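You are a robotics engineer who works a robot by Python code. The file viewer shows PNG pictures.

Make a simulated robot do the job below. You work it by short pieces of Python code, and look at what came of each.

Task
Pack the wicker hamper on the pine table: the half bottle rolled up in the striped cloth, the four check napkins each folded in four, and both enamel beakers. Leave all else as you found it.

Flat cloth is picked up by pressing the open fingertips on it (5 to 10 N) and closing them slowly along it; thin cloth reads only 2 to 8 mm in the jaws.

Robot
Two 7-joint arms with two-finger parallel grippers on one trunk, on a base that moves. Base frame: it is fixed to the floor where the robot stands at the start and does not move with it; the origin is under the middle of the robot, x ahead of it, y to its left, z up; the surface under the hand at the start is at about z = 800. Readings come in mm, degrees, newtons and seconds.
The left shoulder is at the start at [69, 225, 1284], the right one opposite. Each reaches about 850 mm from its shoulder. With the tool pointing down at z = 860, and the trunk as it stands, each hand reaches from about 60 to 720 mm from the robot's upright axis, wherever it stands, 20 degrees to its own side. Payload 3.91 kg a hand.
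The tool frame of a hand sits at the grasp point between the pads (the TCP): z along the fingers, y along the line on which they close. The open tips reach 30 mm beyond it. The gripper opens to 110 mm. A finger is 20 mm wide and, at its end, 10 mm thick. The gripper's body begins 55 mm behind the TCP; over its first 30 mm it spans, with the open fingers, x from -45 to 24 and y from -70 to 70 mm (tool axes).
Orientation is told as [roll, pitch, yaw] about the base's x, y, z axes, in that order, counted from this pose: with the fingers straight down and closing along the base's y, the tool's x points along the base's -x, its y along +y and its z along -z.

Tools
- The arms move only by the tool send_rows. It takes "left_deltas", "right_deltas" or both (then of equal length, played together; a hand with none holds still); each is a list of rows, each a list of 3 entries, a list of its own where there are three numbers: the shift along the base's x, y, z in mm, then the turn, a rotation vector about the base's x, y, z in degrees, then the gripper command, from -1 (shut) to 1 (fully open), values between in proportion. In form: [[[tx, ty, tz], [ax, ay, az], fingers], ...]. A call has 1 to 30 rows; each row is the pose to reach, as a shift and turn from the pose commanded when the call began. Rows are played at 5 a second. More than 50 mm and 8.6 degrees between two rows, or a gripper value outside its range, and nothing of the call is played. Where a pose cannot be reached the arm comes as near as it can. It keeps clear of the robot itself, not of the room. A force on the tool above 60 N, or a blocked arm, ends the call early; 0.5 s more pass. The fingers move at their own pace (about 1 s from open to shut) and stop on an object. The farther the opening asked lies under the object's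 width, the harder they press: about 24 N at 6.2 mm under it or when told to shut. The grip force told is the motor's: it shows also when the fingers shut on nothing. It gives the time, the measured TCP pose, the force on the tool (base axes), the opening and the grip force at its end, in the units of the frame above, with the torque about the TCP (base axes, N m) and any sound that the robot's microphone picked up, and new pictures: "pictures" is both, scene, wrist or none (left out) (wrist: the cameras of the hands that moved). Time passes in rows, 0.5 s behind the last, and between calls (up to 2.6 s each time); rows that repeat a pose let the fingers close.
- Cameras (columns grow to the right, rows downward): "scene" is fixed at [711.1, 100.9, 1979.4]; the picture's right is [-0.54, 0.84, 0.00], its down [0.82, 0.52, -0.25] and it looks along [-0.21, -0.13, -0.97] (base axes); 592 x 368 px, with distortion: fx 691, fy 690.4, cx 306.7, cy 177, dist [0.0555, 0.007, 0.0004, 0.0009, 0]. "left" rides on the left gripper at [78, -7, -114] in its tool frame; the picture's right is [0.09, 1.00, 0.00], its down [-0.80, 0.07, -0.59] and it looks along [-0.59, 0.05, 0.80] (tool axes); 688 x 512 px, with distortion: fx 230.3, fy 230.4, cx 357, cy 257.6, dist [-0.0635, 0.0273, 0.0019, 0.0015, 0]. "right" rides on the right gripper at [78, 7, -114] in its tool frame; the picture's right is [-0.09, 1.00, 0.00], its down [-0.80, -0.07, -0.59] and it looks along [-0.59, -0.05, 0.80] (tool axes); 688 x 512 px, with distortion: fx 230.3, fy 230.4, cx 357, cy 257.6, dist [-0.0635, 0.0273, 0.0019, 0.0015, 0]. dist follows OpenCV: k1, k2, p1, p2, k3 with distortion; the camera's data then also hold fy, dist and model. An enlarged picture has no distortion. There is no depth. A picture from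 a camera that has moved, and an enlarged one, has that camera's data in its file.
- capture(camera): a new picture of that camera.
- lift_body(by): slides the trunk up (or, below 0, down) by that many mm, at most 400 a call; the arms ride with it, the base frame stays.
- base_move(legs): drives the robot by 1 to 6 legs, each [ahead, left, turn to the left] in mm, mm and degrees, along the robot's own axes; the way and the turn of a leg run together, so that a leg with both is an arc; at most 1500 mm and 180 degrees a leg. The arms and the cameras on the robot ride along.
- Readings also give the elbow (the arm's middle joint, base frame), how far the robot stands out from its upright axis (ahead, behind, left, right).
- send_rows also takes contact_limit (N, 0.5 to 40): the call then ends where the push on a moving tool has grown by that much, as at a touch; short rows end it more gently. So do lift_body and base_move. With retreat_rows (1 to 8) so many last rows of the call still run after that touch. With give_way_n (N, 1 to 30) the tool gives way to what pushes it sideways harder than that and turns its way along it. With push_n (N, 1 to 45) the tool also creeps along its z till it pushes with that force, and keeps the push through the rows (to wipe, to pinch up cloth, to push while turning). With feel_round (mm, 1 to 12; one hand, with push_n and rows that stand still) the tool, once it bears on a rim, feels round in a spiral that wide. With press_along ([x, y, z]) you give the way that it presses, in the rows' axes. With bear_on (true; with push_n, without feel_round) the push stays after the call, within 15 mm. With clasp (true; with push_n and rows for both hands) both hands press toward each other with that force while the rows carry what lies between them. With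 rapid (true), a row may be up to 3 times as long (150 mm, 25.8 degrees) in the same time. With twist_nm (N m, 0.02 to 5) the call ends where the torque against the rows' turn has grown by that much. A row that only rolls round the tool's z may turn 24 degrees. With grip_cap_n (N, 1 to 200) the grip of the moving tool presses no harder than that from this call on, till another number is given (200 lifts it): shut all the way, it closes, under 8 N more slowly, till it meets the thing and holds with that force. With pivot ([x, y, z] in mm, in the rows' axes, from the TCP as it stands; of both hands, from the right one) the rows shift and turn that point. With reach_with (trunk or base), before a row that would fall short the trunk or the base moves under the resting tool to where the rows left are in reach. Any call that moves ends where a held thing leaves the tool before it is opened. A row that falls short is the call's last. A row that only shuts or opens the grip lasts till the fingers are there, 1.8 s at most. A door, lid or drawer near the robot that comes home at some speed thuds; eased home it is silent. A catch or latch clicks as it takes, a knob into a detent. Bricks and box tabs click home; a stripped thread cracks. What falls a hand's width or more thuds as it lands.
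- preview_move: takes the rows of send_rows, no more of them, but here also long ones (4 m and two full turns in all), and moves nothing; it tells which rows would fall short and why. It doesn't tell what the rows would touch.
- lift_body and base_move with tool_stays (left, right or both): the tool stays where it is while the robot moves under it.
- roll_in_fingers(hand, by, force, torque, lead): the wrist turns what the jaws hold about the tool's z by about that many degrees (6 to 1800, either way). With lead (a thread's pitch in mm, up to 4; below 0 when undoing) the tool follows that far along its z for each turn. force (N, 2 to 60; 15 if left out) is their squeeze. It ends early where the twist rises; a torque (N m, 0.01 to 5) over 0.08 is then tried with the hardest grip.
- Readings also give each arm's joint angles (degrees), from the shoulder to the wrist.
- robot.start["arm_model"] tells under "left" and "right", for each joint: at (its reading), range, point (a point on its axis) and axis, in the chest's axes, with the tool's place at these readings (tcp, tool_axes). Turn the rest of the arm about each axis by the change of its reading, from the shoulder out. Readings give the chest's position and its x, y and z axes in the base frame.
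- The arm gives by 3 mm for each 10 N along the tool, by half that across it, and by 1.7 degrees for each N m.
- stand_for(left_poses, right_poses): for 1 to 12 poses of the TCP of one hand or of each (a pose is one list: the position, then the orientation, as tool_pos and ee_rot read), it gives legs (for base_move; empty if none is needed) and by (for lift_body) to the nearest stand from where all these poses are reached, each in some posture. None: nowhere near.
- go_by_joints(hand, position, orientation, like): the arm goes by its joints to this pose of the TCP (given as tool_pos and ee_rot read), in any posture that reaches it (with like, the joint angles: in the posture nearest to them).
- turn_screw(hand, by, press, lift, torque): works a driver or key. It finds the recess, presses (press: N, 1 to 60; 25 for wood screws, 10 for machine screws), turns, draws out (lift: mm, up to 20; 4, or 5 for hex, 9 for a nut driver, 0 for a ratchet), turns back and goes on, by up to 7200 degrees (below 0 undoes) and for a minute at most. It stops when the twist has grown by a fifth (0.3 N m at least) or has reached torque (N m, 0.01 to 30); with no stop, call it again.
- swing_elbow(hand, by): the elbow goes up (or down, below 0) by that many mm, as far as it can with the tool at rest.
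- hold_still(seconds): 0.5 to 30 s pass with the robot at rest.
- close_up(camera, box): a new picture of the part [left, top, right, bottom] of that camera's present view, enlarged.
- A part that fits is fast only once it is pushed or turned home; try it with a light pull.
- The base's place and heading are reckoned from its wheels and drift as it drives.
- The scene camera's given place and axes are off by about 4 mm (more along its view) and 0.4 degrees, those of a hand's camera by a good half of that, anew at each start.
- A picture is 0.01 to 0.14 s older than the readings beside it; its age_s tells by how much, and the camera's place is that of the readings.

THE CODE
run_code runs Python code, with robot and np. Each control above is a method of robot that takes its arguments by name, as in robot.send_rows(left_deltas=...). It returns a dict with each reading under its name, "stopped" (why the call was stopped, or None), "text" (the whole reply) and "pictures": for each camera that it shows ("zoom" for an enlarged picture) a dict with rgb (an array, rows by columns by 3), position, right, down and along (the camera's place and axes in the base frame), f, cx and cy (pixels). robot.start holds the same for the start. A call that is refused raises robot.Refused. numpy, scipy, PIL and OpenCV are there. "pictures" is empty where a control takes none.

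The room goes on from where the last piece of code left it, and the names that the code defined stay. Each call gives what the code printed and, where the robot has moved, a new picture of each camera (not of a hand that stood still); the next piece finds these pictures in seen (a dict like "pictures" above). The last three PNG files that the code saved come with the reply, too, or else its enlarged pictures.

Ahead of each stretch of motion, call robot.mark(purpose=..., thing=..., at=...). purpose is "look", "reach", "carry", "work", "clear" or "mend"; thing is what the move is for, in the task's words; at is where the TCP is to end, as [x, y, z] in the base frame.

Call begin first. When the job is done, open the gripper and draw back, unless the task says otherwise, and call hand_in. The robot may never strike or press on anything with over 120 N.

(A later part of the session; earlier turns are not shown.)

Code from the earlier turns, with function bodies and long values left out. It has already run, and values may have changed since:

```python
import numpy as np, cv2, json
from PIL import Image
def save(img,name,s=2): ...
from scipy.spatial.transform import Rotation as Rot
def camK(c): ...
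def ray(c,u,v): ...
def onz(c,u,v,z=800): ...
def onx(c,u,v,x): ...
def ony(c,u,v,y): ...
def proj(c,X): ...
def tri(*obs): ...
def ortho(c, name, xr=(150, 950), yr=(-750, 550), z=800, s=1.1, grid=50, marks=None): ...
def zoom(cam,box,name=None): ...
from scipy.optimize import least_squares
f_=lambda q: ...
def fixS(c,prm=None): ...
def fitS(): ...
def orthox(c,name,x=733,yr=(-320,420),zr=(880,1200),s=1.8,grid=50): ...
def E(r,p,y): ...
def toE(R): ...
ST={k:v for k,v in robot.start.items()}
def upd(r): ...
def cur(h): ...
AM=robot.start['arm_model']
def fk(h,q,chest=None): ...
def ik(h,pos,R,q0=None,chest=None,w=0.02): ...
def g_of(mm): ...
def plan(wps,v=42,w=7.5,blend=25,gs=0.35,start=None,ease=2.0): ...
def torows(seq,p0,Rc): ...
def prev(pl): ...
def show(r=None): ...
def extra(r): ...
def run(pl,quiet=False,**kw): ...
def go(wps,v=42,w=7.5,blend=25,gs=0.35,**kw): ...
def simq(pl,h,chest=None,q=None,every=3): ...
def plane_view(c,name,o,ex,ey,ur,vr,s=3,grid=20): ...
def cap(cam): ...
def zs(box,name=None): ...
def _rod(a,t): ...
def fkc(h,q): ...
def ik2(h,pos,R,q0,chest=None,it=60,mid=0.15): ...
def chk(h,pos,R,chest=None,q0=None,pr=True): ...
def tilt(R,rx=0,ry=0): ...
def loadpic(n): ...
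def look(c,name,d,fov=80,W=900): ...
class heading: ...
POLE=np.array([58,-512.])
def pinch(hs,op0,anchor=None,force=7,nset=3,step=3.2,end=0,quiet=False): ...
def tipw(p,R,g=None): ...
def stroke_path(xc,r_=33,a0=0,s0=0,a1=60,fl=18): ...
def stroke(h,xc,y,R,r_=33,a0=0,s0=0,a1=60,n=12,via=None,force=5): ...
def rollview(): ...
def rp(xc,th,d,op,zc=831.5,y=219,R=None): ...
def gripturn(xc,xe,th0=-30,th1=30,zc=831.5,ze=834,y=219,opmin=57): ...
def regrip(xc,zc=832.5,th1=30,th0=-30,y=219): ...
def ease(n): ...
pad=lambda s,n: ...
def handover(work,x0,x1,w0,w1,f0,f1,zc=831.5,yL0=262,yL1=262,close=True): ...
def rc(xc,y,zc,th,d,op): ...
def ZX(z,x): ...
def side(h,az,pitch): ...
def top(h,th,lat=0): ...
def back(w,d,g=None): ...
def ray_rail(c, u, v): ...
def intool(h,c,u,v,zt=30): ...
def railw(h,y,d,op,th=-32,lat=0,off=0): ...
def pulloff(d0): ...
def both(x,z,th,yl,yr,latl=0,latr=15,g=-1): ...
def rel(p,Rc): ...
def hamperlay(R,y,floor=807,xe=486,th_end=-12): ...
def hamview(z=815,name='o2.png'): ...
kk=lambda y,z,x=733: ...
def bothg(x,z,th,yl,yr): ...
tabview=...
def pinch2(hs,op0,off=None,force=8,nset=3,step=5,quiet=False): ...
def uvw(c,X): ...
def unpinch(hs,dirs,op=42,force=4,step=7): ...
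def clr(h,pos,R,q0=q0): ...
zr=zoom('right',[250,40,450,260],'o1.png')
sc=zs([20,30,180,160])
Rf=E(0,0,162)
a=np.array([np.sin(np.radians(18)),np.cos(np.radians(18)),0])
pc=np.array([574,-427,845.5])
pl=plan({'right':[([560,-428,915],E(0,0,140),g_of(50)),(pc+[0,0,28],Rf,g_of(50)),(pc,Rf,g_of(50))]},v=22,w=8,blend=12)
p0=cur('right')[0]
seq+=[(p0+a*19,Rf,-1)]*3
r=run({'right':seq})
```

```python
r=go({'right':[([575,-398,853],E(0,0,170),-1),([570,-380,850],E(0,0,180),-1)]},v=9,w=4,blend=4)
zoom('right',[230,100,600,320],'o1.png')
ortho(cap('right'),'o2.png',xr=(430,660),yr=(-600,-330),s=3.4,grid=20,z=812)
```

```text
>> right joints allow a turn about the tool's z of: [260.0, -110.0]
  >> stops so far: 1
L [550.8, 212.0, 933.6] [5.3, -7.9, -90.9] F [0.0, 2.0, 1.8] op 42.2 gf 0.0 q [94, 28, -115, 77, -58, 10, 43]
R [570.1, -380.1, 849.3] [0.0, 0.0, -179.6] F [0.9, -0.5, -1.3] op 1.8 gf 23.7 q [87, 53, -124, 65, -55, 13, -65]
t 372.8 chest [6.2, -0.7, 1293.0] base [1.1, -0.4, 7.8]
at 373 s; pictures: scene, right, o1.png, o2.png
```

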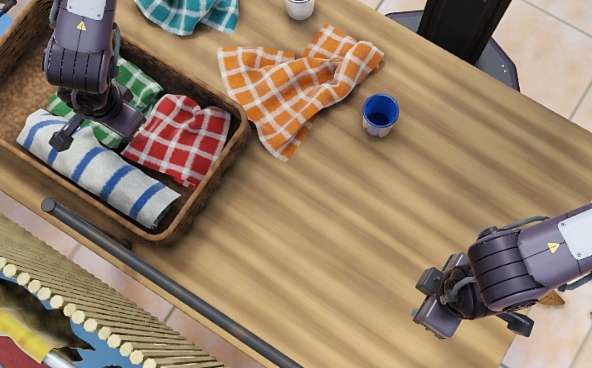

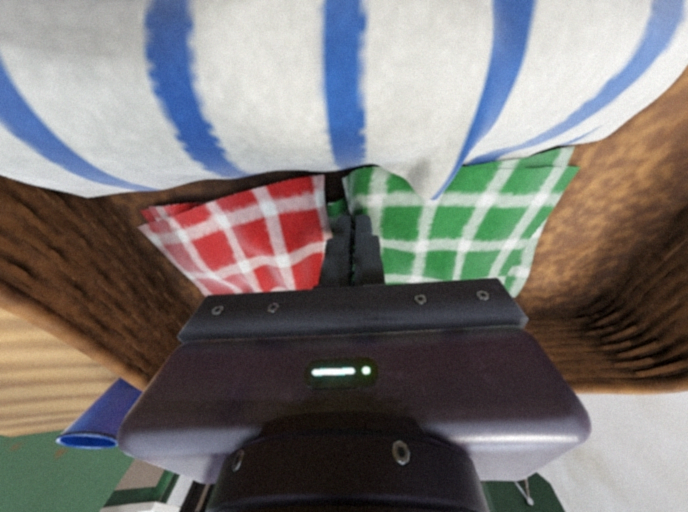

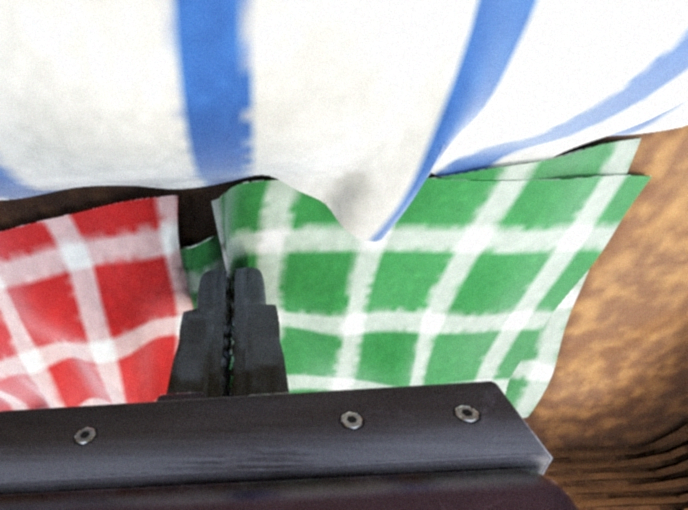

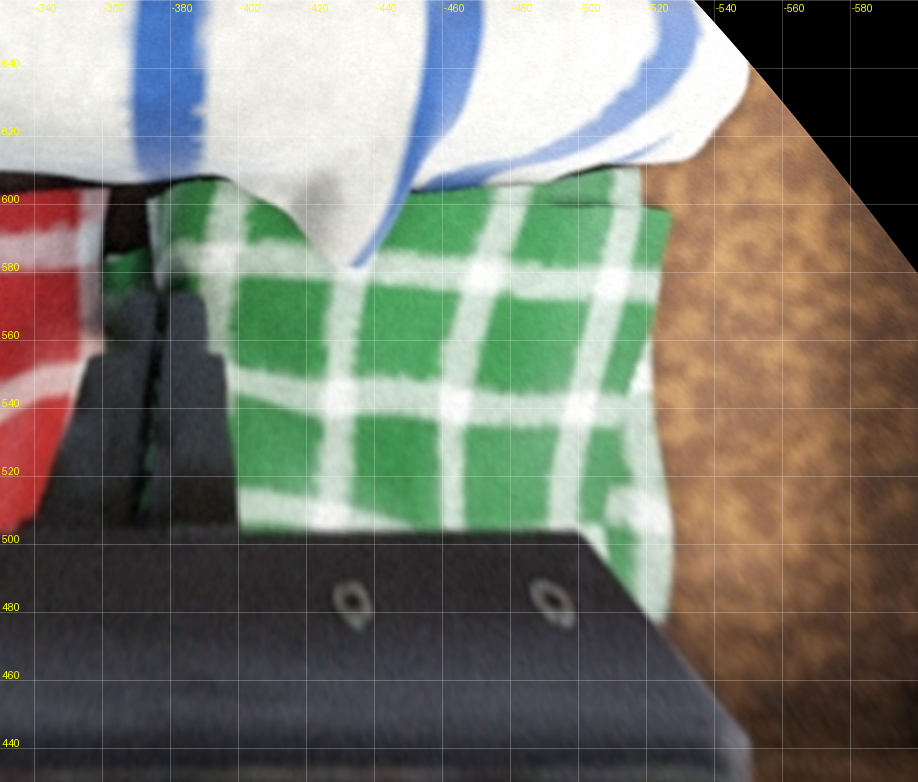

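```python
so=zs([205,10,400,175],'o1.png')
ortho(so,'o2.png',xr=(170,490),yr=(-360,-40),s=3.0,grid=20,z=804)
st=zs([120,0,260,60])
ortho(st,'o3.png',xr=(170,400),yr=(-600,-300),s=3.0,grid=20,z=804)
```

```text
at 373 s; pictures: o1.png, o2.png, o3.png
```

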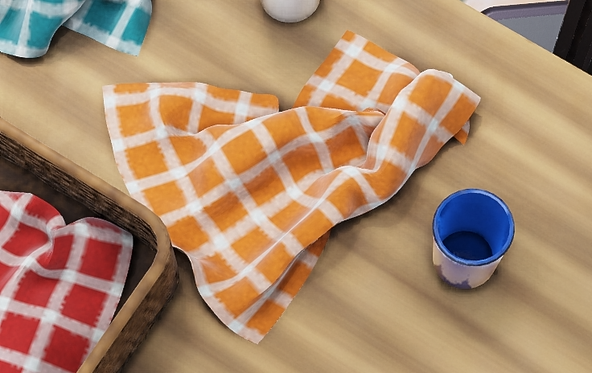

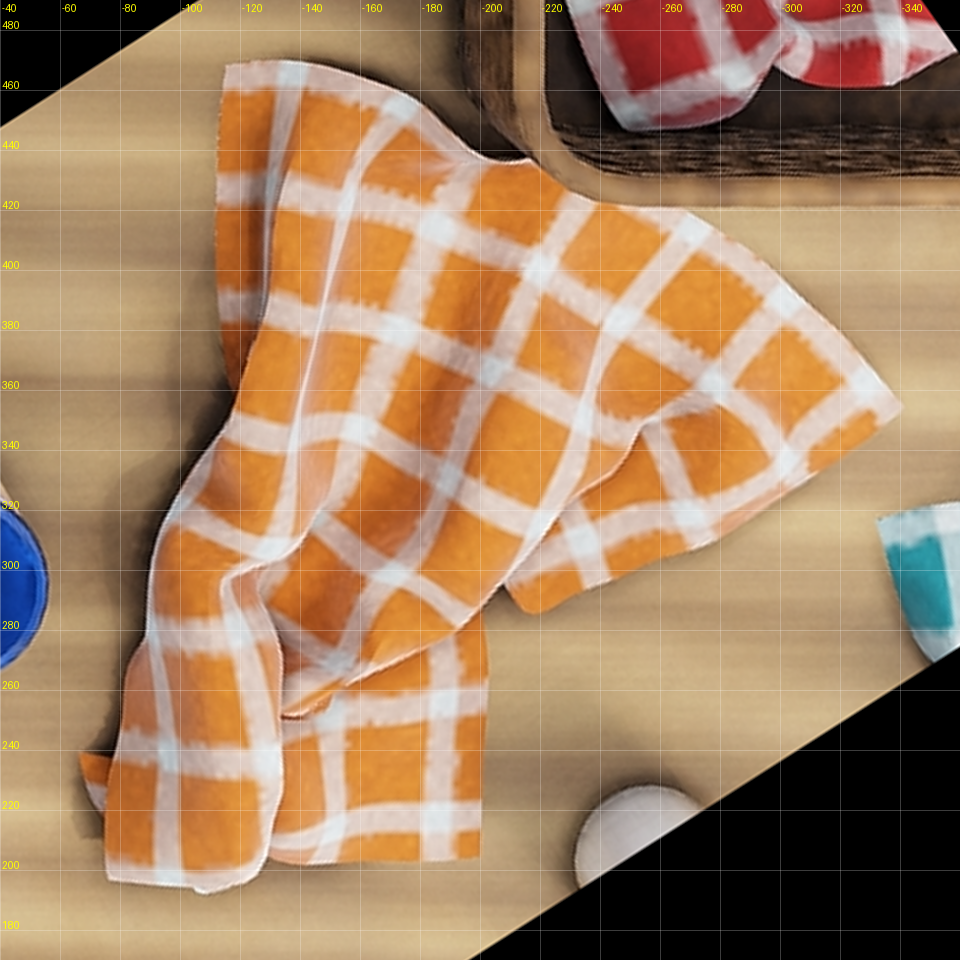

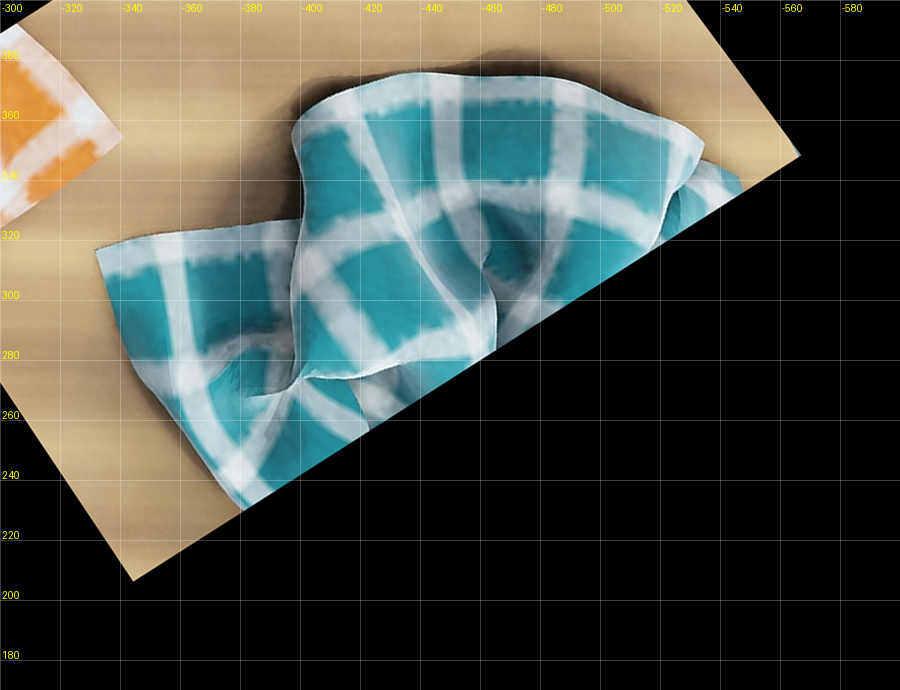

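```python
print(AM['right']['range'])
qn=ST['right_joint angles']
def clr2(h,pos,R,q0):
    q,ep,er=ik(h,np.array(pos,float),R,q0)
    Pp=fk(h,q,None)[0]
    dm=min(np.linalg.norm((Pp[i]+(Pp[i+1]-Pp[i])*t)[:2]-POLE) for i in range(7) for t in np.linspace(0,1,6))
    return q,'q %s err %.0f %.1f elbow %s wrist %s post %.0f'%(q.round(0),ep,er,Pp[3].round(0),Pp[5].round(0),dm)
def lean(R,deg,dirn):
    d=np.array([dirn[0],dirn[1],0.]);d/=np.linalg.norm(d)
    return Rot.from_rotvec(np.cross([0,0,1],d)*np.radians(deg))*R
for yaw in (36,216):
  for ln in (0,8,15):
    R=lean(E(0,0,yaw),ln,[.81,.59]);p=tipw([344,-302,801],R)[0]
    for q0_ in ([87,53,-124,65,-55,13,-65+180-yaw],[60,90,-102,112,-49,-14,24+90-yaw]):
        print(yaw,ln,clr2('right',p,R,q0_)[1])
print(clr2('left',[435,-128,831],E(0,0,-90),ST['left_joint angles'])[1])
print(clr2('left',[435,-128,831],top('left',0,10),ST['left_joint angles'])[1])
# elbow circle for the upright pinch
R=E(0,0,36);p=np.array([344,-302,831.])
for q3 in range(-160,-50,12):
    def res(q):
        P_,T=fk('right',q,None)
        return np.concatenate([P_[7]-p,np.degrees((Rot.from_matrix(T)*R.inv()).as_rotvec())*3,[(q[2]-q3)*3]])
    rg=np.array(AM['right']['range'])
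    s=least_squares(res,[60,80,q3,112,-49,-14,70],bounds=(rg[:,0]+1,rg[:,1]-1));P_=fk('right',s.x,None)[0]
    print(q3,s.x.round(0),round(s.cost,1),P_[3].round(0),round(np.linalg.norm(P_[3][:2]-POLE)))
```

```text
[[-66.0, 170.0], [-23.0, 147.0], [-147.0, 147.0], [2.0, 144.0], [-84.0, 84.0], [-115.0, 115.0], [-172.0, 172.0]]
36 0 q [  85.   78. -129.  116.  -50.  -19.   93.] err 0 0.0 elbow [ 218. -490. 1273.] wrist [ 344. -302. 1021.] post 155
36 0 q [  60.   80. -101.  116.  -54.  -21.   91.] err 0 0.0 elbow [ 200. -495. 1255.] wrist [ 344. -302. 1021.] post 139
36 8 q [  86.   69. -129.  112.  -58.  -14.  102.] err 0 0.0 elbow [ 259. -468. 1272.] wrist [ 369. -284. 1019.] post 193
36 8 q [  63.   73. -101.  111.  -66.  -19.   98.] err 0 0.0 elbow [ 234. -478. 1240.] wrist [ 369. -284. 1019.] post 172
36 15 q [  86.   61. -129.  107.  -64.   -9.  106.] err 0 0.0 elbow [ 292. -444. 1269.] wrist [ 390. -268. 1013.] post 222
36 15 q [  65.   66. -102.  105.  -74.  -16.  102.] err 0 0.0 elbow [ 263. -459. 1229.] wrist [ 390. -268. 1014.] post 199
216 0 q [  85.   78. -129.  116.  -50.  -19.  -87.] err 0 0.0 elbow [ 218. -490. 1273.] wrist [ 344. -302. 1021.] post 155
216 0 q [  60.   80. -101.  116.  -54.  -21.  -89.] err 0 0.0 elbow [ 200. -495. 1255.] wrist [ 344. -302. 1021.] post 139
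216 8 q [  86.   69. -129.  112.  -58.  -14.  -78.] err 0 0.0 elbow [ 259. -468. 1272.] wrist [ 369. -284. 1019.] post 193
216 8 q [  63.   73. -101.  111.  -66.  -19.  -82.] err 0 0.0 elbow [ 234. -478. 1240.] wrist [ 369. -284. 1019.] post 172
216 15 q [  86.   61. -129.  107.  -64.   -9.  -74.] err 0 0.0 elbow [ 292. -444. 1269.] wrist [ 390. -268. 1014.] post 222
216 15 q [  65.   66. -102.  105.  -74.  -16.  -78.] err 0 0.0 elbow [ 263. -459. 1229.] wrist [ 390. -268. 1014.] post 199
q [ 23. -22. -44.  57. -24. -88. -26.] err 2 1.2 elbow [ 178.  125. 1048.] wrist [ 430. -124. 1021.] post 537
q [  73.  -19. -113.   53.  -58.    1.   67.] err 0 0.0 elbow [ 317.  153. 1204.] wrist [ 435.  -95. 1018.] post 538
Traceback (most recent call last):
  File "code111", line 25, in <module>
    s=least_squares(res,[60,80,q3,112,-49,-14,70],bounds=(rg[:,0]+1,rg[:,1]-1));P_=fk('right',s.x,None)[0]
ValueError: Initial guess is outside of provided bounds
at 373 s; pictures: none, as the robot has not moved
```

```python
robot.mark(purpose='clear',thing='green check napkin',at=[568,-381,925])
r=go({'right':[([570,-380,850],None,g_of(8)),([570,-381,854],None,g_of(18)),([568,-382,885],None,g_of(22)),([560,-378,930],E(0,0,172),g_of(26))]},v=16,blend=4,gs=0.12,quiet=True)
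RB=lean(E(0,0,36),5,[.81,.59]);RA=top('left',0,11)
tB=np.array([344,-301,801.]);tA=np.array([432,-130,801.])
robot.mark(purpose='reach',thing='orange check napkin, two far corners',at=(tB+[0,0,30]).tolist())
pl=plan({'right':[([440,-320,975],lean(E(0,0,85),8,[.5,.8]),g_of(41)),tipw(tB+[4,3,50],RB,g_of(41))],
         'left':[([470,-40,950],top('left',-3,11),g_of(41)),tipw(tA+[0,6,50],RA,g_of(41))]},v=36,w=8)
r=prev(pl);q=simq(pl,'right')
if 'every row' in r['text']:
    r=run(pl);print(ST['right_elbow'])
    cr=cap('right');cl=cap('left')
    a_=ortho(cr,None,xr=(270,430),yr=(-380,-220),s=4.0,grid=20,z=802)
    b_=ortho(cl,None,xr=(350,510),yr=(-220,-60),s=4.0,grid=20,z=802)
    Image.fromarray(np.hstack([b_,a_])).save('o3.png');hamview()
```

```text
>> right joints allow a turn about the tool's z of: [240.0, -120.0]
  >> stops so far: 1
every row is in reach
0 [ 555. -375.  932.] [  97.   61. -120.   77.  -67.    9.  -54.] 0.0 0.0 elbow [ 296. -442. 1303.]
3 [ 524. -360.  944.] [  98.   65. -117.   88.  -71.    2.  -26.] 0.0 0.0 elbow [ 277. -457. 1304.]
6 [ 493. -345.  956.] [  99.   68. -115.   97.  -76.   -2.    2.] 0.0 0.0 elbow [ 264. -466. 1304.]
9 [ 461. -330.  967.] [  99.   70. -113.  104.  -81.   -3.   31.] 0.0 0.0 elbow [ 256. -471. 1304.]
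12 [ 426. -316.  960.] [  98.   72. -114.  111.  -82.   -4.   59.] 0.0 0.0 elbow [ 247. -476. 1301.]
15 [ 384. -305.  916.] [  92.   76. -116.  116.  -74.  -10.   83.] 0.0 0.0 elbow [ 231. -484. 1288.]
18 [ 350. -296.  881.] [  87.   77. -119.  119.  -67.  -15.  101.] 0.0 0.0 elbow [ 221. -488. 1278.]
  >> left joints allow a turn about the tool's z of: [100.0, -130.0]
  >> right joints allow a turn about the tool's z of: [70.0, -270.0]
  >> stops so far: 1
L [431.7, -117.9, 879.7] [-0.1, -11.2, -89.7] F [0.4, 2.7, 1.2] op 42.2 gf 0.0 q [80, -13, -109, 66, -60, 1, 73]
R [349.5, -297.2, 880.8] [0.4, 5.1, 35.7] F [1.0, -0.7, 0.2] op 40.6 gf 0.1 q [88, 77, -120, 120, -66, -15, 102]
t 379.9 chest [4.8, -2.7, 1294.7] base [1.1, -0.4, 7.8]
[220.0, -489.0, 1282.0]
at 380 s; pictures: scene, right, left, o3.png, o2.png
```

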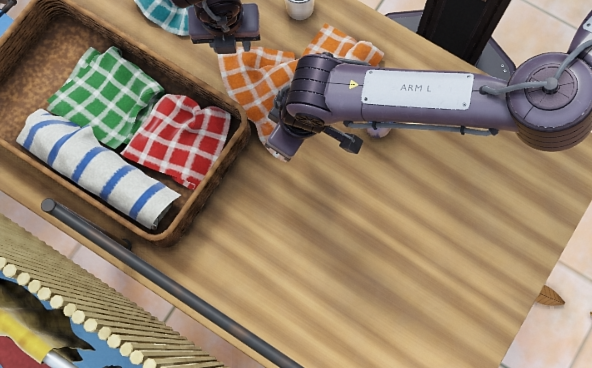

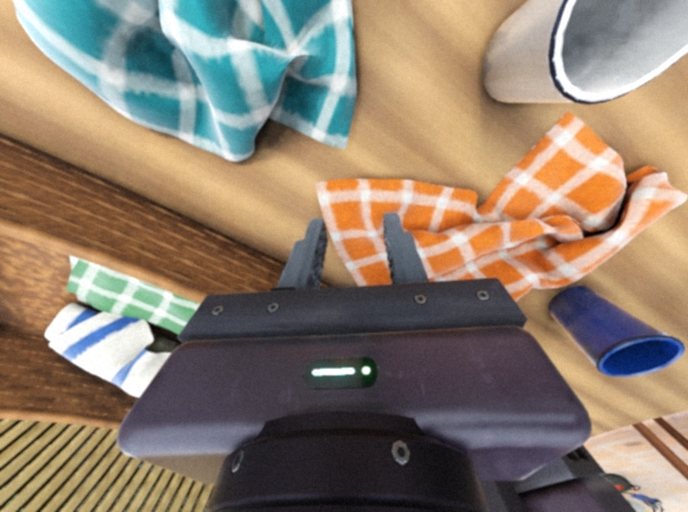

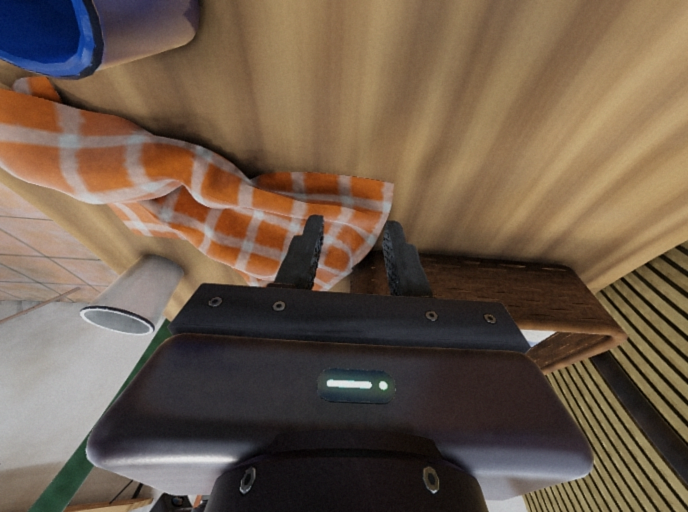

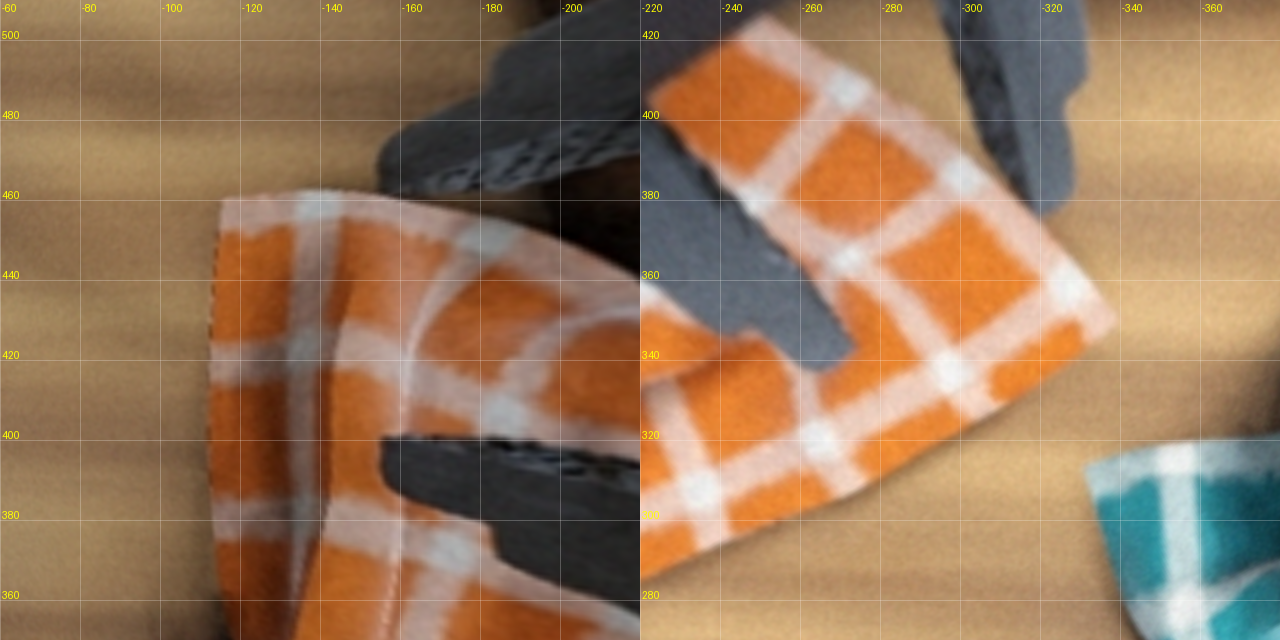

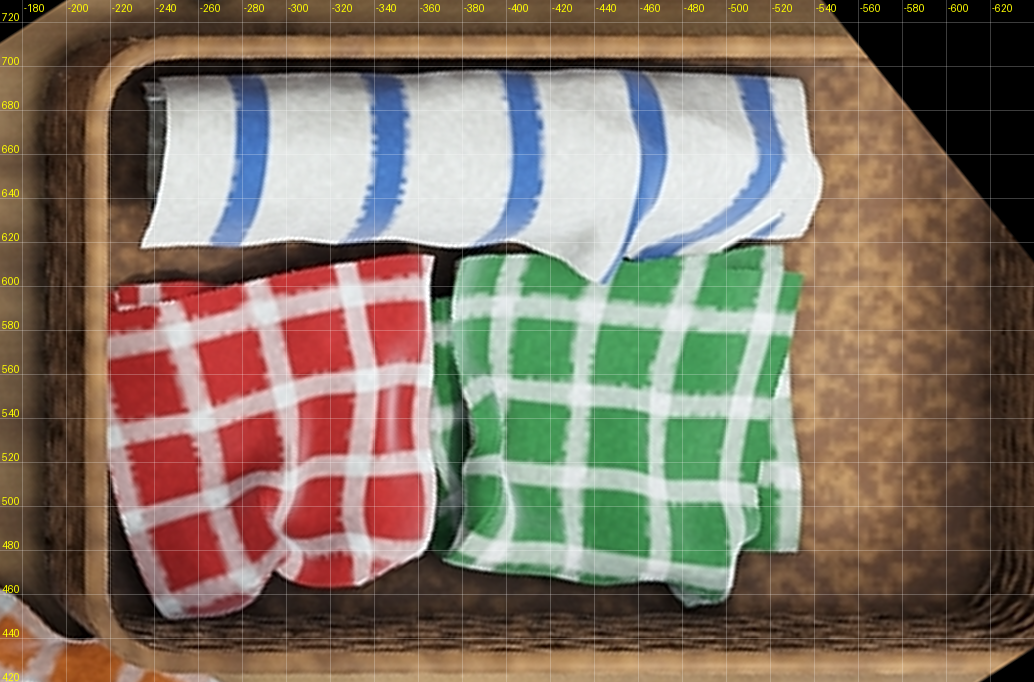

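```python
tB=np.array([345,-302,805.]);tA=np.array([431,-130,806.])
r=go({'right':[tipw(tB,RB,g_of(41))],'left':[tipw(tA,RA,g_of(41))]},v=20,quiet=True)
def pinch3(hs,op0,force=8,nset=3,step=5.5,last=6.5):
    pl={}
    ops=np.linspace(op0,last,int(np.ceil((op0-last)/step))+1)[1:]
    for h in hs:
        p,Rc=cur(h)
        pl[h]=[(p,Rc,g_of(op0))]*nset+[(p,Rc,g_of(o)) for o in ops]+[(p,Rc,-1)]*2
    return run(pl,push_n=force)
robot.mark(purpose='work',thing='orange check napkin, pinch two corners',at=[347,-300,831])
r=pinch3(['left','right'],41)
a_=zoom('right',[280,160,430,290])['rgb'];b_=zoom('left',[280,160,430,290])['rgb']
Image.fromarray(np.hstack([b_,a_])).save('o3.png')
```

```text
>> left joints allow a turn about the tool's z of: [50.0, -130.0]
  >> right joints allow a turn about the tool's z of: [70.0, -270.0]
  >> stops so far: 1
  >> left_mean force: [-1.13, 1.72, 6.98]
  >> right_mean force: [0.97, -1.05, 7.5]
  >> left joints allow a turn about the tool's z of: [40.0, -130.0]
  >> right joints allow a turn about the tool's z of: [70.0, -270.0]
  >> stops so far: 1
L [430.6, -126.4, 832.4] [-0.2, -11.2, -90.4] F [-2.0, 2.9, 8.1] op 2.0 gf 24.3 q [74, -17, -113, 56, -56, 1, 68]
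R [347.4, -300.1, 831.4] [-0.2, 4.5, 36.1] F [1.0, -0.5, 7.7] op 2.1 gf 24.0 q [80, 73, -122, 114, -56, -18, 98]
t 386.1 chest [2.9, -1.9, 1294.8] base [1.0, -0.4, 7.8]
at 386 s; pictures: scene, right, left, o3.png
```

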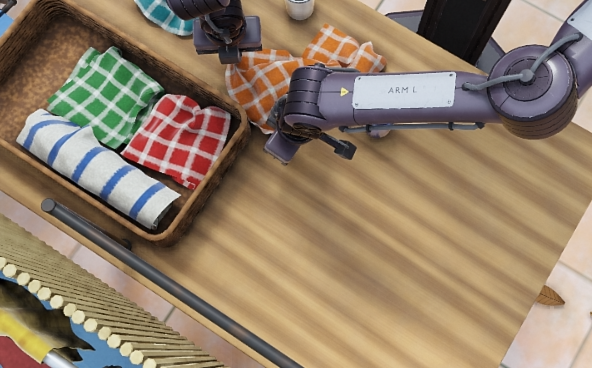

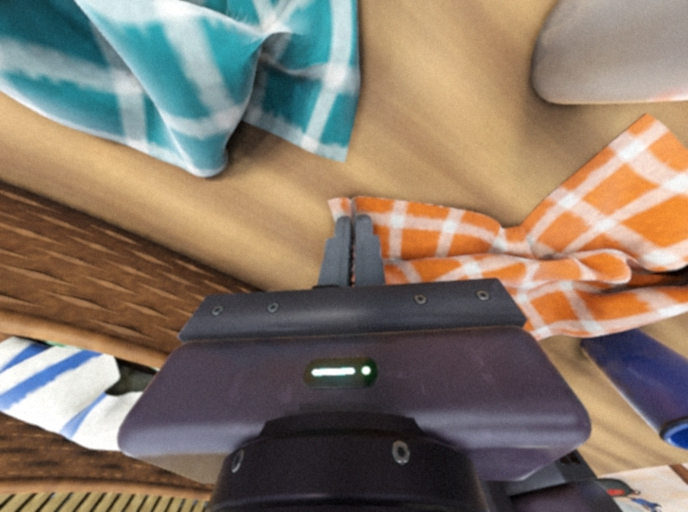

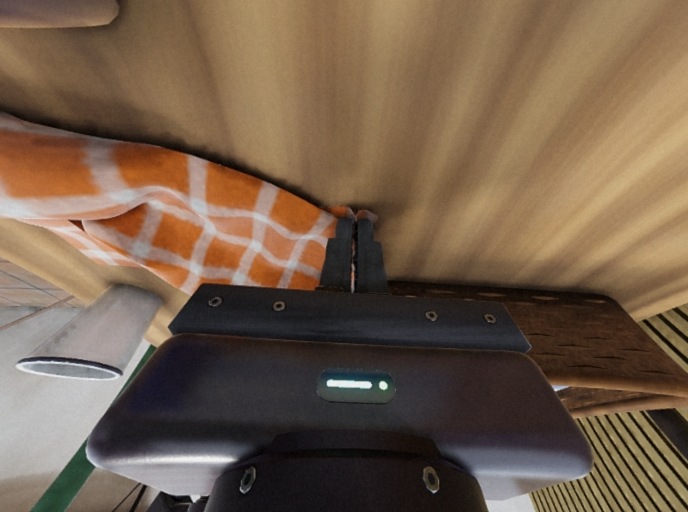

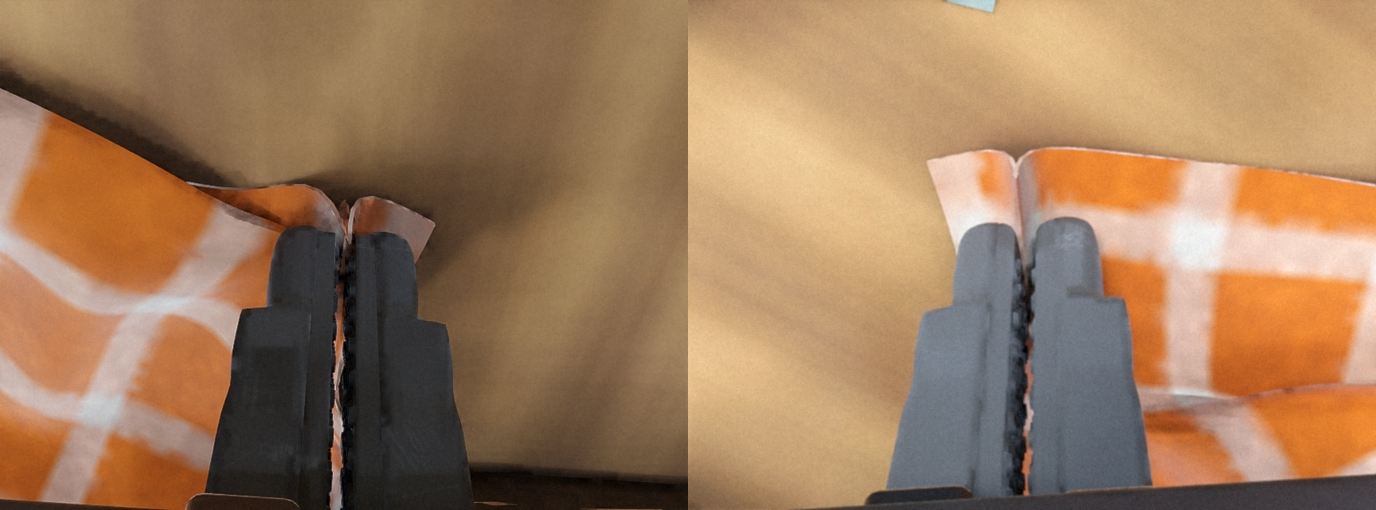

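```python
def HH(h,yaw,th,lat=0): return tilt(E(0,0,yaw),(-lat if h=='left' else lat),th)
robot.mark(purpose='carry',thing='orange check napkin to the folding place',at=[607,-65,1137])
WL=[tipw([440,-120,890],HH('left',-96,-3,10),-1),tipw([470,-60,1020],HH('left',-102,-12,8),-1),tipw([495,55,1108],HH('left',-100,-20,4),-1),tipw([612,155,1108],HH('left',-90,-16),-1)]
WR=[tipw([368,-300,890],HH('right',50,-3,-3),-1),tipw([400,-262,1020],HH('right',66,-14,-3),-1),tipw([432,-150,1108],HH('right',74,-24),-1),tipw([612,-62,1108],HH('right',90,-16),-1)]
pl=plan({'left':WL,'right':WR},v=25,blend=20)
r=prev(pl);q=simq(pl,'right')
```

```text
every row is in reach
0 [ 350. -300.  842.] [  82.   74. -122.  114.  -58.  -18.   96.] 0.0 0.0 elbow [ 232. -483. 1270.]
3 [ 365. -297.  912.] [  90.   82. -117.  124.  -68.  -19.   89.] 0.0 0.0 elbow [ 198. -498. 1286.]
6 [ 378. -281.  979.] [  98.   84. -111.  132.  -78.  -17.   88.] 0.0 0.0 elbow [ 189. -501. 1295.]
9 [ 392. -259. 1043.] [ 122.   81. -122.  138.  -83.  -11.   89.] 0.0 0.0 elbow [ 198. -497. 1320.]
12 [ 406. -208. 1090.] [ 128.   69. -118.  141.  -82.   -5.   98.] 0.0 0.0 elbow [ 238. -472. 1363.]
15 [ 425. -154. 1130.] [ 130.   57. -113.  139.  -81.   -1.  103.] 0.0 0.0 elbow [ 273. -433. 1405.]
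18 [ 484. -119. 1136.] [ 126.   46. -113.  123.  -77.    2.   92.] 0.0 0.0 elbow [ 307. -392. 1419.]
21 [ 551.  -87. 1136.] [ 122.   35. -114.  103.  -74.    7.   79.] 0.0 0.0 elbow [ 338. -341. 1424.]
24 [ 604.  -62. 1137.] [ 119.   25. -116.   86.  -72.   13.   67.] 0.0 0.0 elbow [ 359. -291. 1424.]
at 386 s; pictures: scene
```

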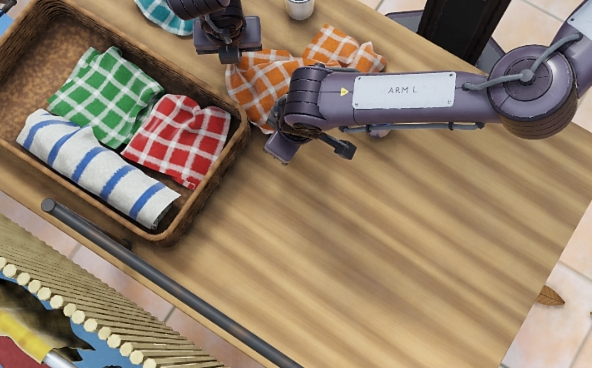

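```python
WL=[tipw([444,-104,890],HH('left',-96,-3,10),-1),tipw([478,-35,1020],HH('left',-102,-12,8),-1),tipw([498,65,1108],HH('left',-100,-20,4),-1),tipw([612,155,1108],HH('left',-90,-16),-1)]
WR=[tipw([380,-284,890],HH('right',52,-1,-3),-1),tipw([412,-236,1020],HH('right',68,-12,-3),-1),tipw([440,-140,1108],HH('right',76,-23),-1),tipw([612,-62,1108],HH('right',90,-16),-1)]
pl=plan({'left':WL,'right':WR},v=25,blend=20)
r=prev(pl)
if 'every row' in r['text']:
    r=run(pl)
    robot.capture(camera='scene')
    zr=zoom('right',[300,110,450,290],'o1.png');zl=zoom('left',[260,110,410,290],'o2.png')
    s=zs([220,170,420,330]);ortho(s,'o3.png',xr=(520,700),yr=(-140,230),s=2.6,grid=20,z=815)
```

```text
every row is in reach
  >> left joints allow a turn about the tool's z of: [240.0, -120.0]
  >> right joints allow a turn about the tool's z of: [110.0, -250.0]
  >> stops so far: 1
L [603.8, 156.2, 1133.7] [16.2, -0.1, -90.1] F [-0.2, -1.9, 0.0] op 2.0 gf 24.0 q [114, 16, -111, 75, -72, 13, 52]
R [603.0, -60.4, 1134.2] [-16.1, 0.3, 90.0] F [1.2, 2.5, -0.1] op 2.1 gf 24.7 q [124, 24, -122, 89, -68, 15, 71]
t 391.6 chest [6.1, 0.7, 1293.3] base [1.1, -0.4, 7.8]
at 393 s; pictures: scene, right, left, o1.png, o2.png, o3.png
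```

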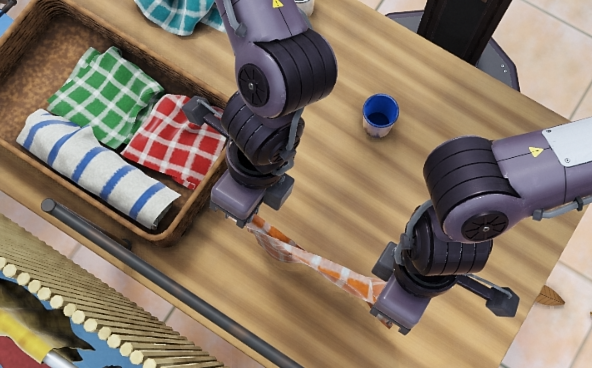

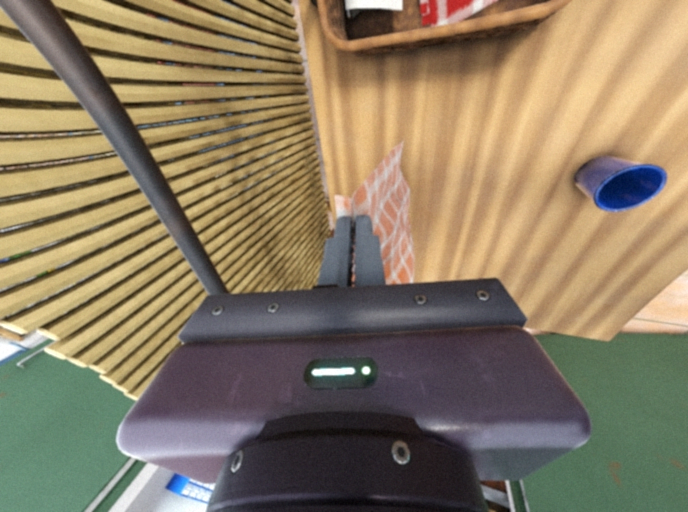

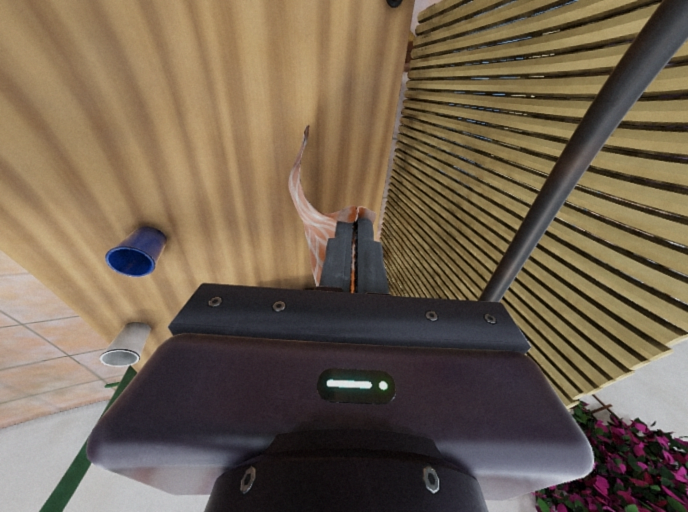

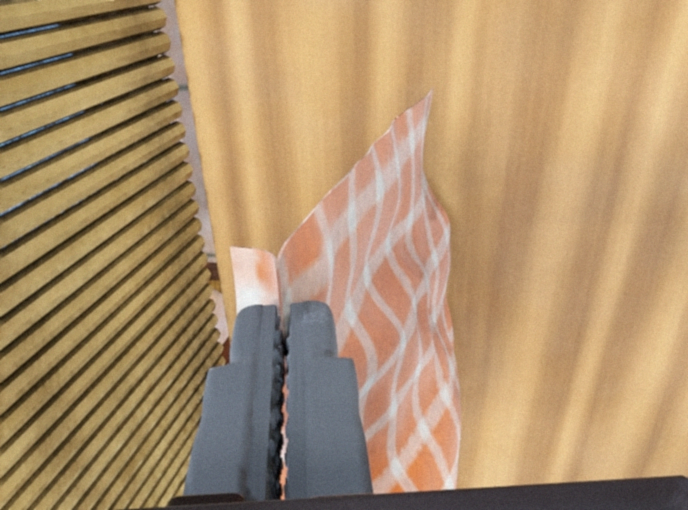

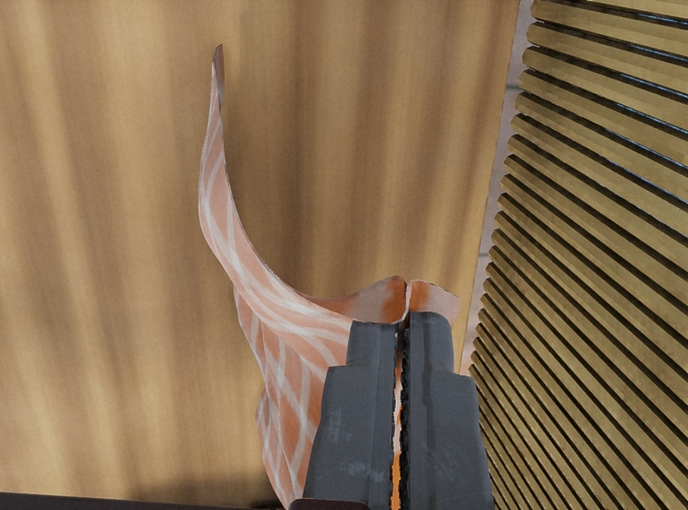

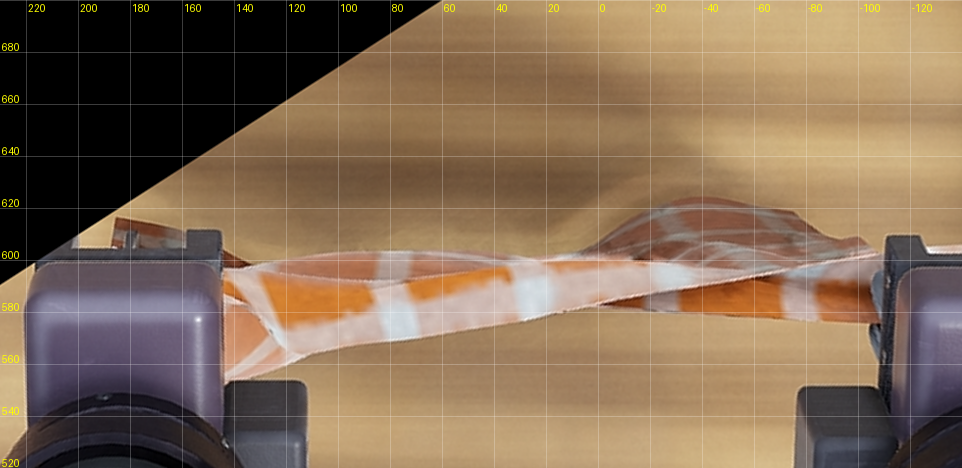

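```python
for z in (800,820,840): print(onz(zr,431,91,z).round(0),onz(zl,219,44,z).round(0))
robot.mark(purpose='work',thing='orange check napkin, first fold',at=[535,-57,858])
yl,yr=156,-57
W=[both(x,z,th,yl,yr,0,0) for x,z,th in [(607,1090,-15),(580,1064,-13),(498,985,-8),(412,900,-4),(468,878,-2),(530,830,0)]]
pl=plan({'left':[w[0] for w in W],'right':[w[1] for w in W]},v=19,blend=10)
r=prev(pl)
if 'every row' in r['text']:
    r=run(pl)
    tabview()
    cr=cap('right');cl=cap('left')
    a_=ortho(cr,None,xr=(420,660),yr=(-140,20),s=3.4,grid=20,z=802)
    b_=ortho(cl,None,xr=(420,660),yr=(70,230),s=3.4,grid=20,z=802)
    Image.fromarray(np.hstack([b_,a_])).save('o3.png')
```

```text
[610. -64. 800.] [584. 180. 800.]
[608. -68. 820.] [583. 182. 820.]
[606. -71. 840.] [582. 185. 840.]
every row is in reach
  >> left joints allow a turn about the tool's z of: [240.0, -140.0]
  >> right joints allow a turn about the tool's z of: [120.0, -250.0]
  >> stops so far: 1
L [530.8, 155.8, 859.1] [0.3, 0.2, -90.0] F [-0.4, -1.1, 0.3] op 1.9 gf 24.6 q [87, 11, -122, 66, -59, 9, 52]
R [530.6, -59.0, 858.9] [0.0, -0.2, 89.8] F [1.5, 0.7, 0.0] op 2.1 gf 24.3 q [91, 20, -126, 79, -55, 7, 69]
t 398.6 chest [6.4, 0.5, 1292.5] base [1.0, -0.4, 7.8]
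at 399 s; pictures: scene, right, left, o2.png, o3.png
```

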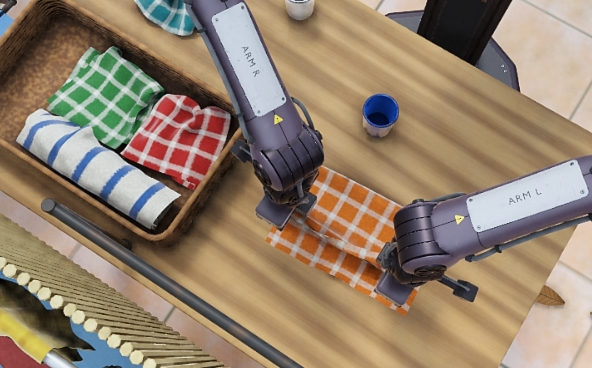

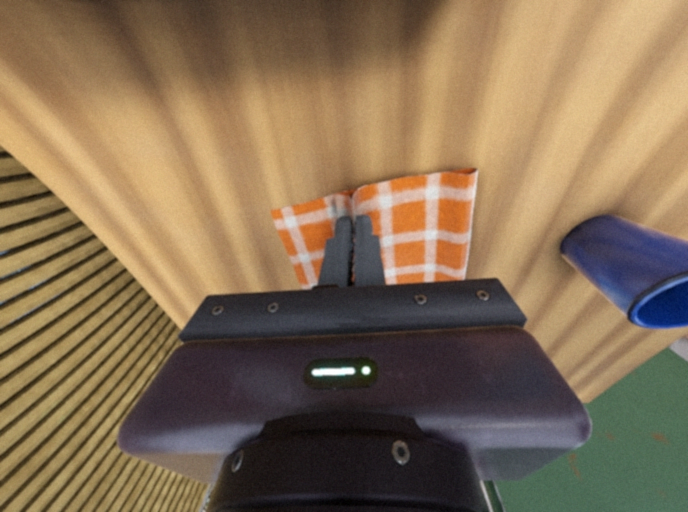

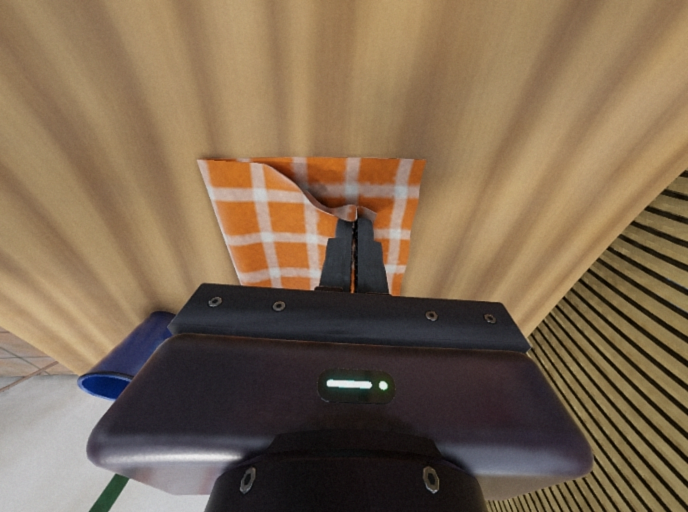

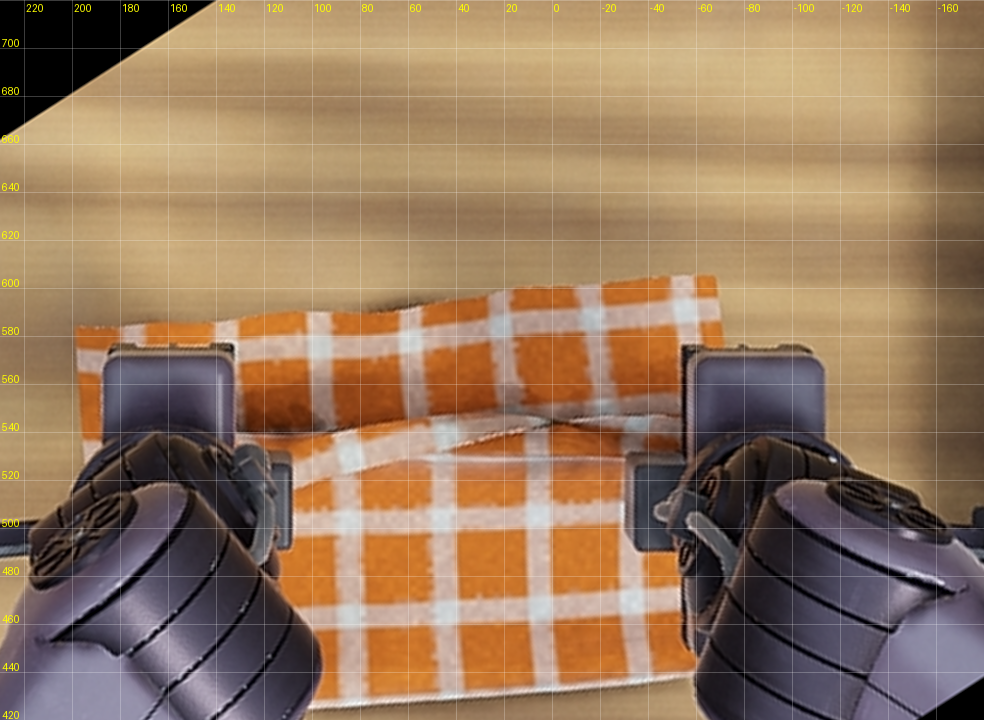

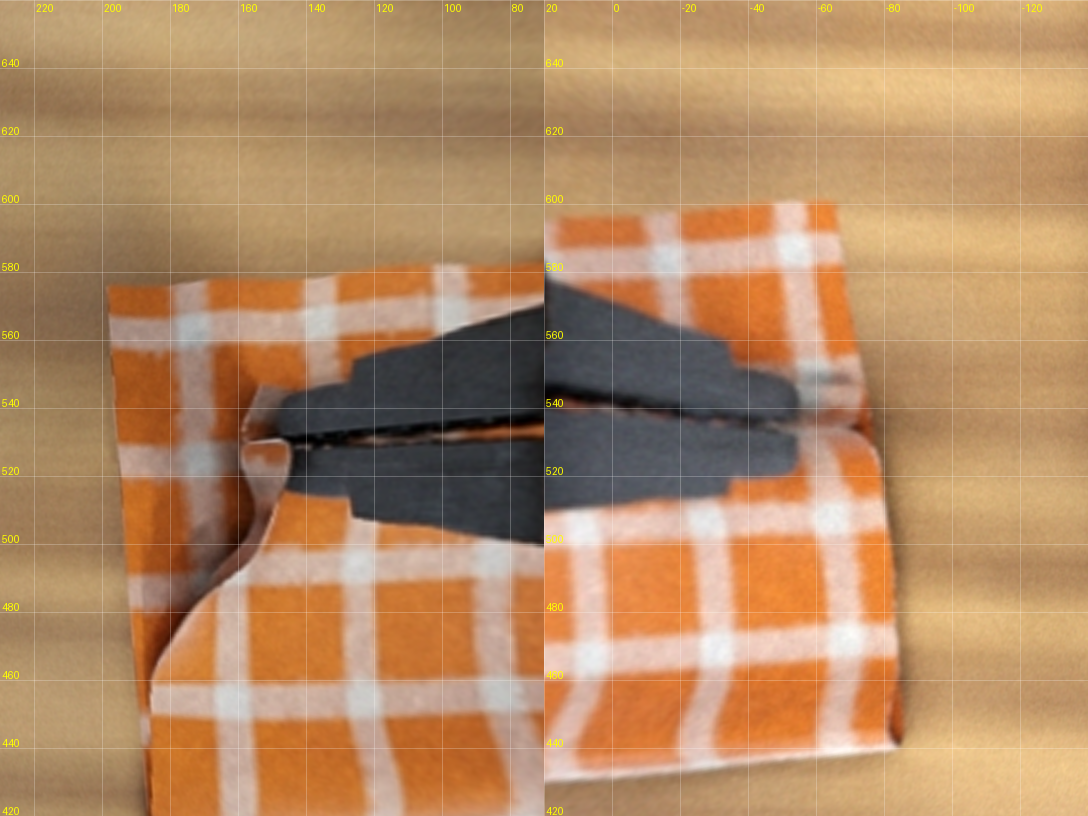

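```python
RLv=E(0,0,-85);RRv=E(0,0,95);d5=np.array([np.cos(np.radians(5)),np.sin(np.radians(5)),0])
pl=plan({'left':[tipw([541,165,824],RLv,-1),tipw([537,165,803],RLv,-1)],'right':[tipw([564,-48,824],RRv,-1),tipw([559,-48,803],RRv,-1)]},v=9,blend=3)
r=run(pl,quiet=True)
robot.mark(purpose='clear',thing='orange check napkin',at=[555,-58,933])
r=unpinch(['left','right'],{'left':d5,'right':d5},op=42,force=4,step=6)
pl_,pr_=cur('left')[0],cur('right')[0]
r=go({'left':[(pl_+[0,1,25],RLv,g_of(42)),(pl_+[-20,60,100],top('left',-5,8),None)],'right':[(pr_+[0,-1,25],RRv,g_of(42)),(pr_+[-25,-25,100],E(0,0,118),g_of(55))]},v=30,blend=10)
tabview()
zoom('left',[220,140,450,310],'o1.png');zoom('right',[230,120,470,300],'o3.png')
```

```text
>> left joints allow a turn about the tool's z of: [240.0, -140.0]
  >> right joints allow a turn about the tool's z of: [140.0, -240.0]
  >> stops so far: 1
  >> left joints allow a turn about the tool's z of: [240.0, -280.0]
  >> right joints allow a turn about the tool's z of: [140.0, -240.0]
  >> stops so far: 1
L [556.8, 167.1, 831.3] [-0.3, 0.2, -84.7] F [-0.9, 0.2, 2.7] op 41.4 gf 0.1 q [82, 5, -123, 51, -58, 14, 50]
R [579.5, -46.1, 831.8] [0.1, 0.1, 95.0] F [-1.2, -1.0, 5.8] op 41.7 gf 0.1 q [84, 11, -126, 58, -55, 14, 56]
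t 402.9 chest [5.1, 0.5, 1292.9] base [1.0, -0.4, 7.8]
  >> left joints allow a turn about the tool's z of: [230.0, -140.0]
  >> right joints allow a turn about the tool's z of: [140.0, -220.0]
  >> stops so far: 1
L [536.4, 227.3, 930.3] [5.4, -8.0, -90.8] F [-0.6, 0.6, -0.6] op 41.7 gf 0.0 q [96, 31, -119, 82, -55, 11, 45]
R [553.6, -71.0, 929.9] [0.0, 0.1, 117.9] F [0.9, -0.3, -0.7] op 53.4 gf 0.1 q [100, 22, -126, 82, -60, 13, 40]
t 405.0 chest [6.0, 1.1, 1290.5] base [1.0, -0.5, 7.8]
at 405 s; pictures: scene, right, left, o2.png, o1.png, o3.png
```

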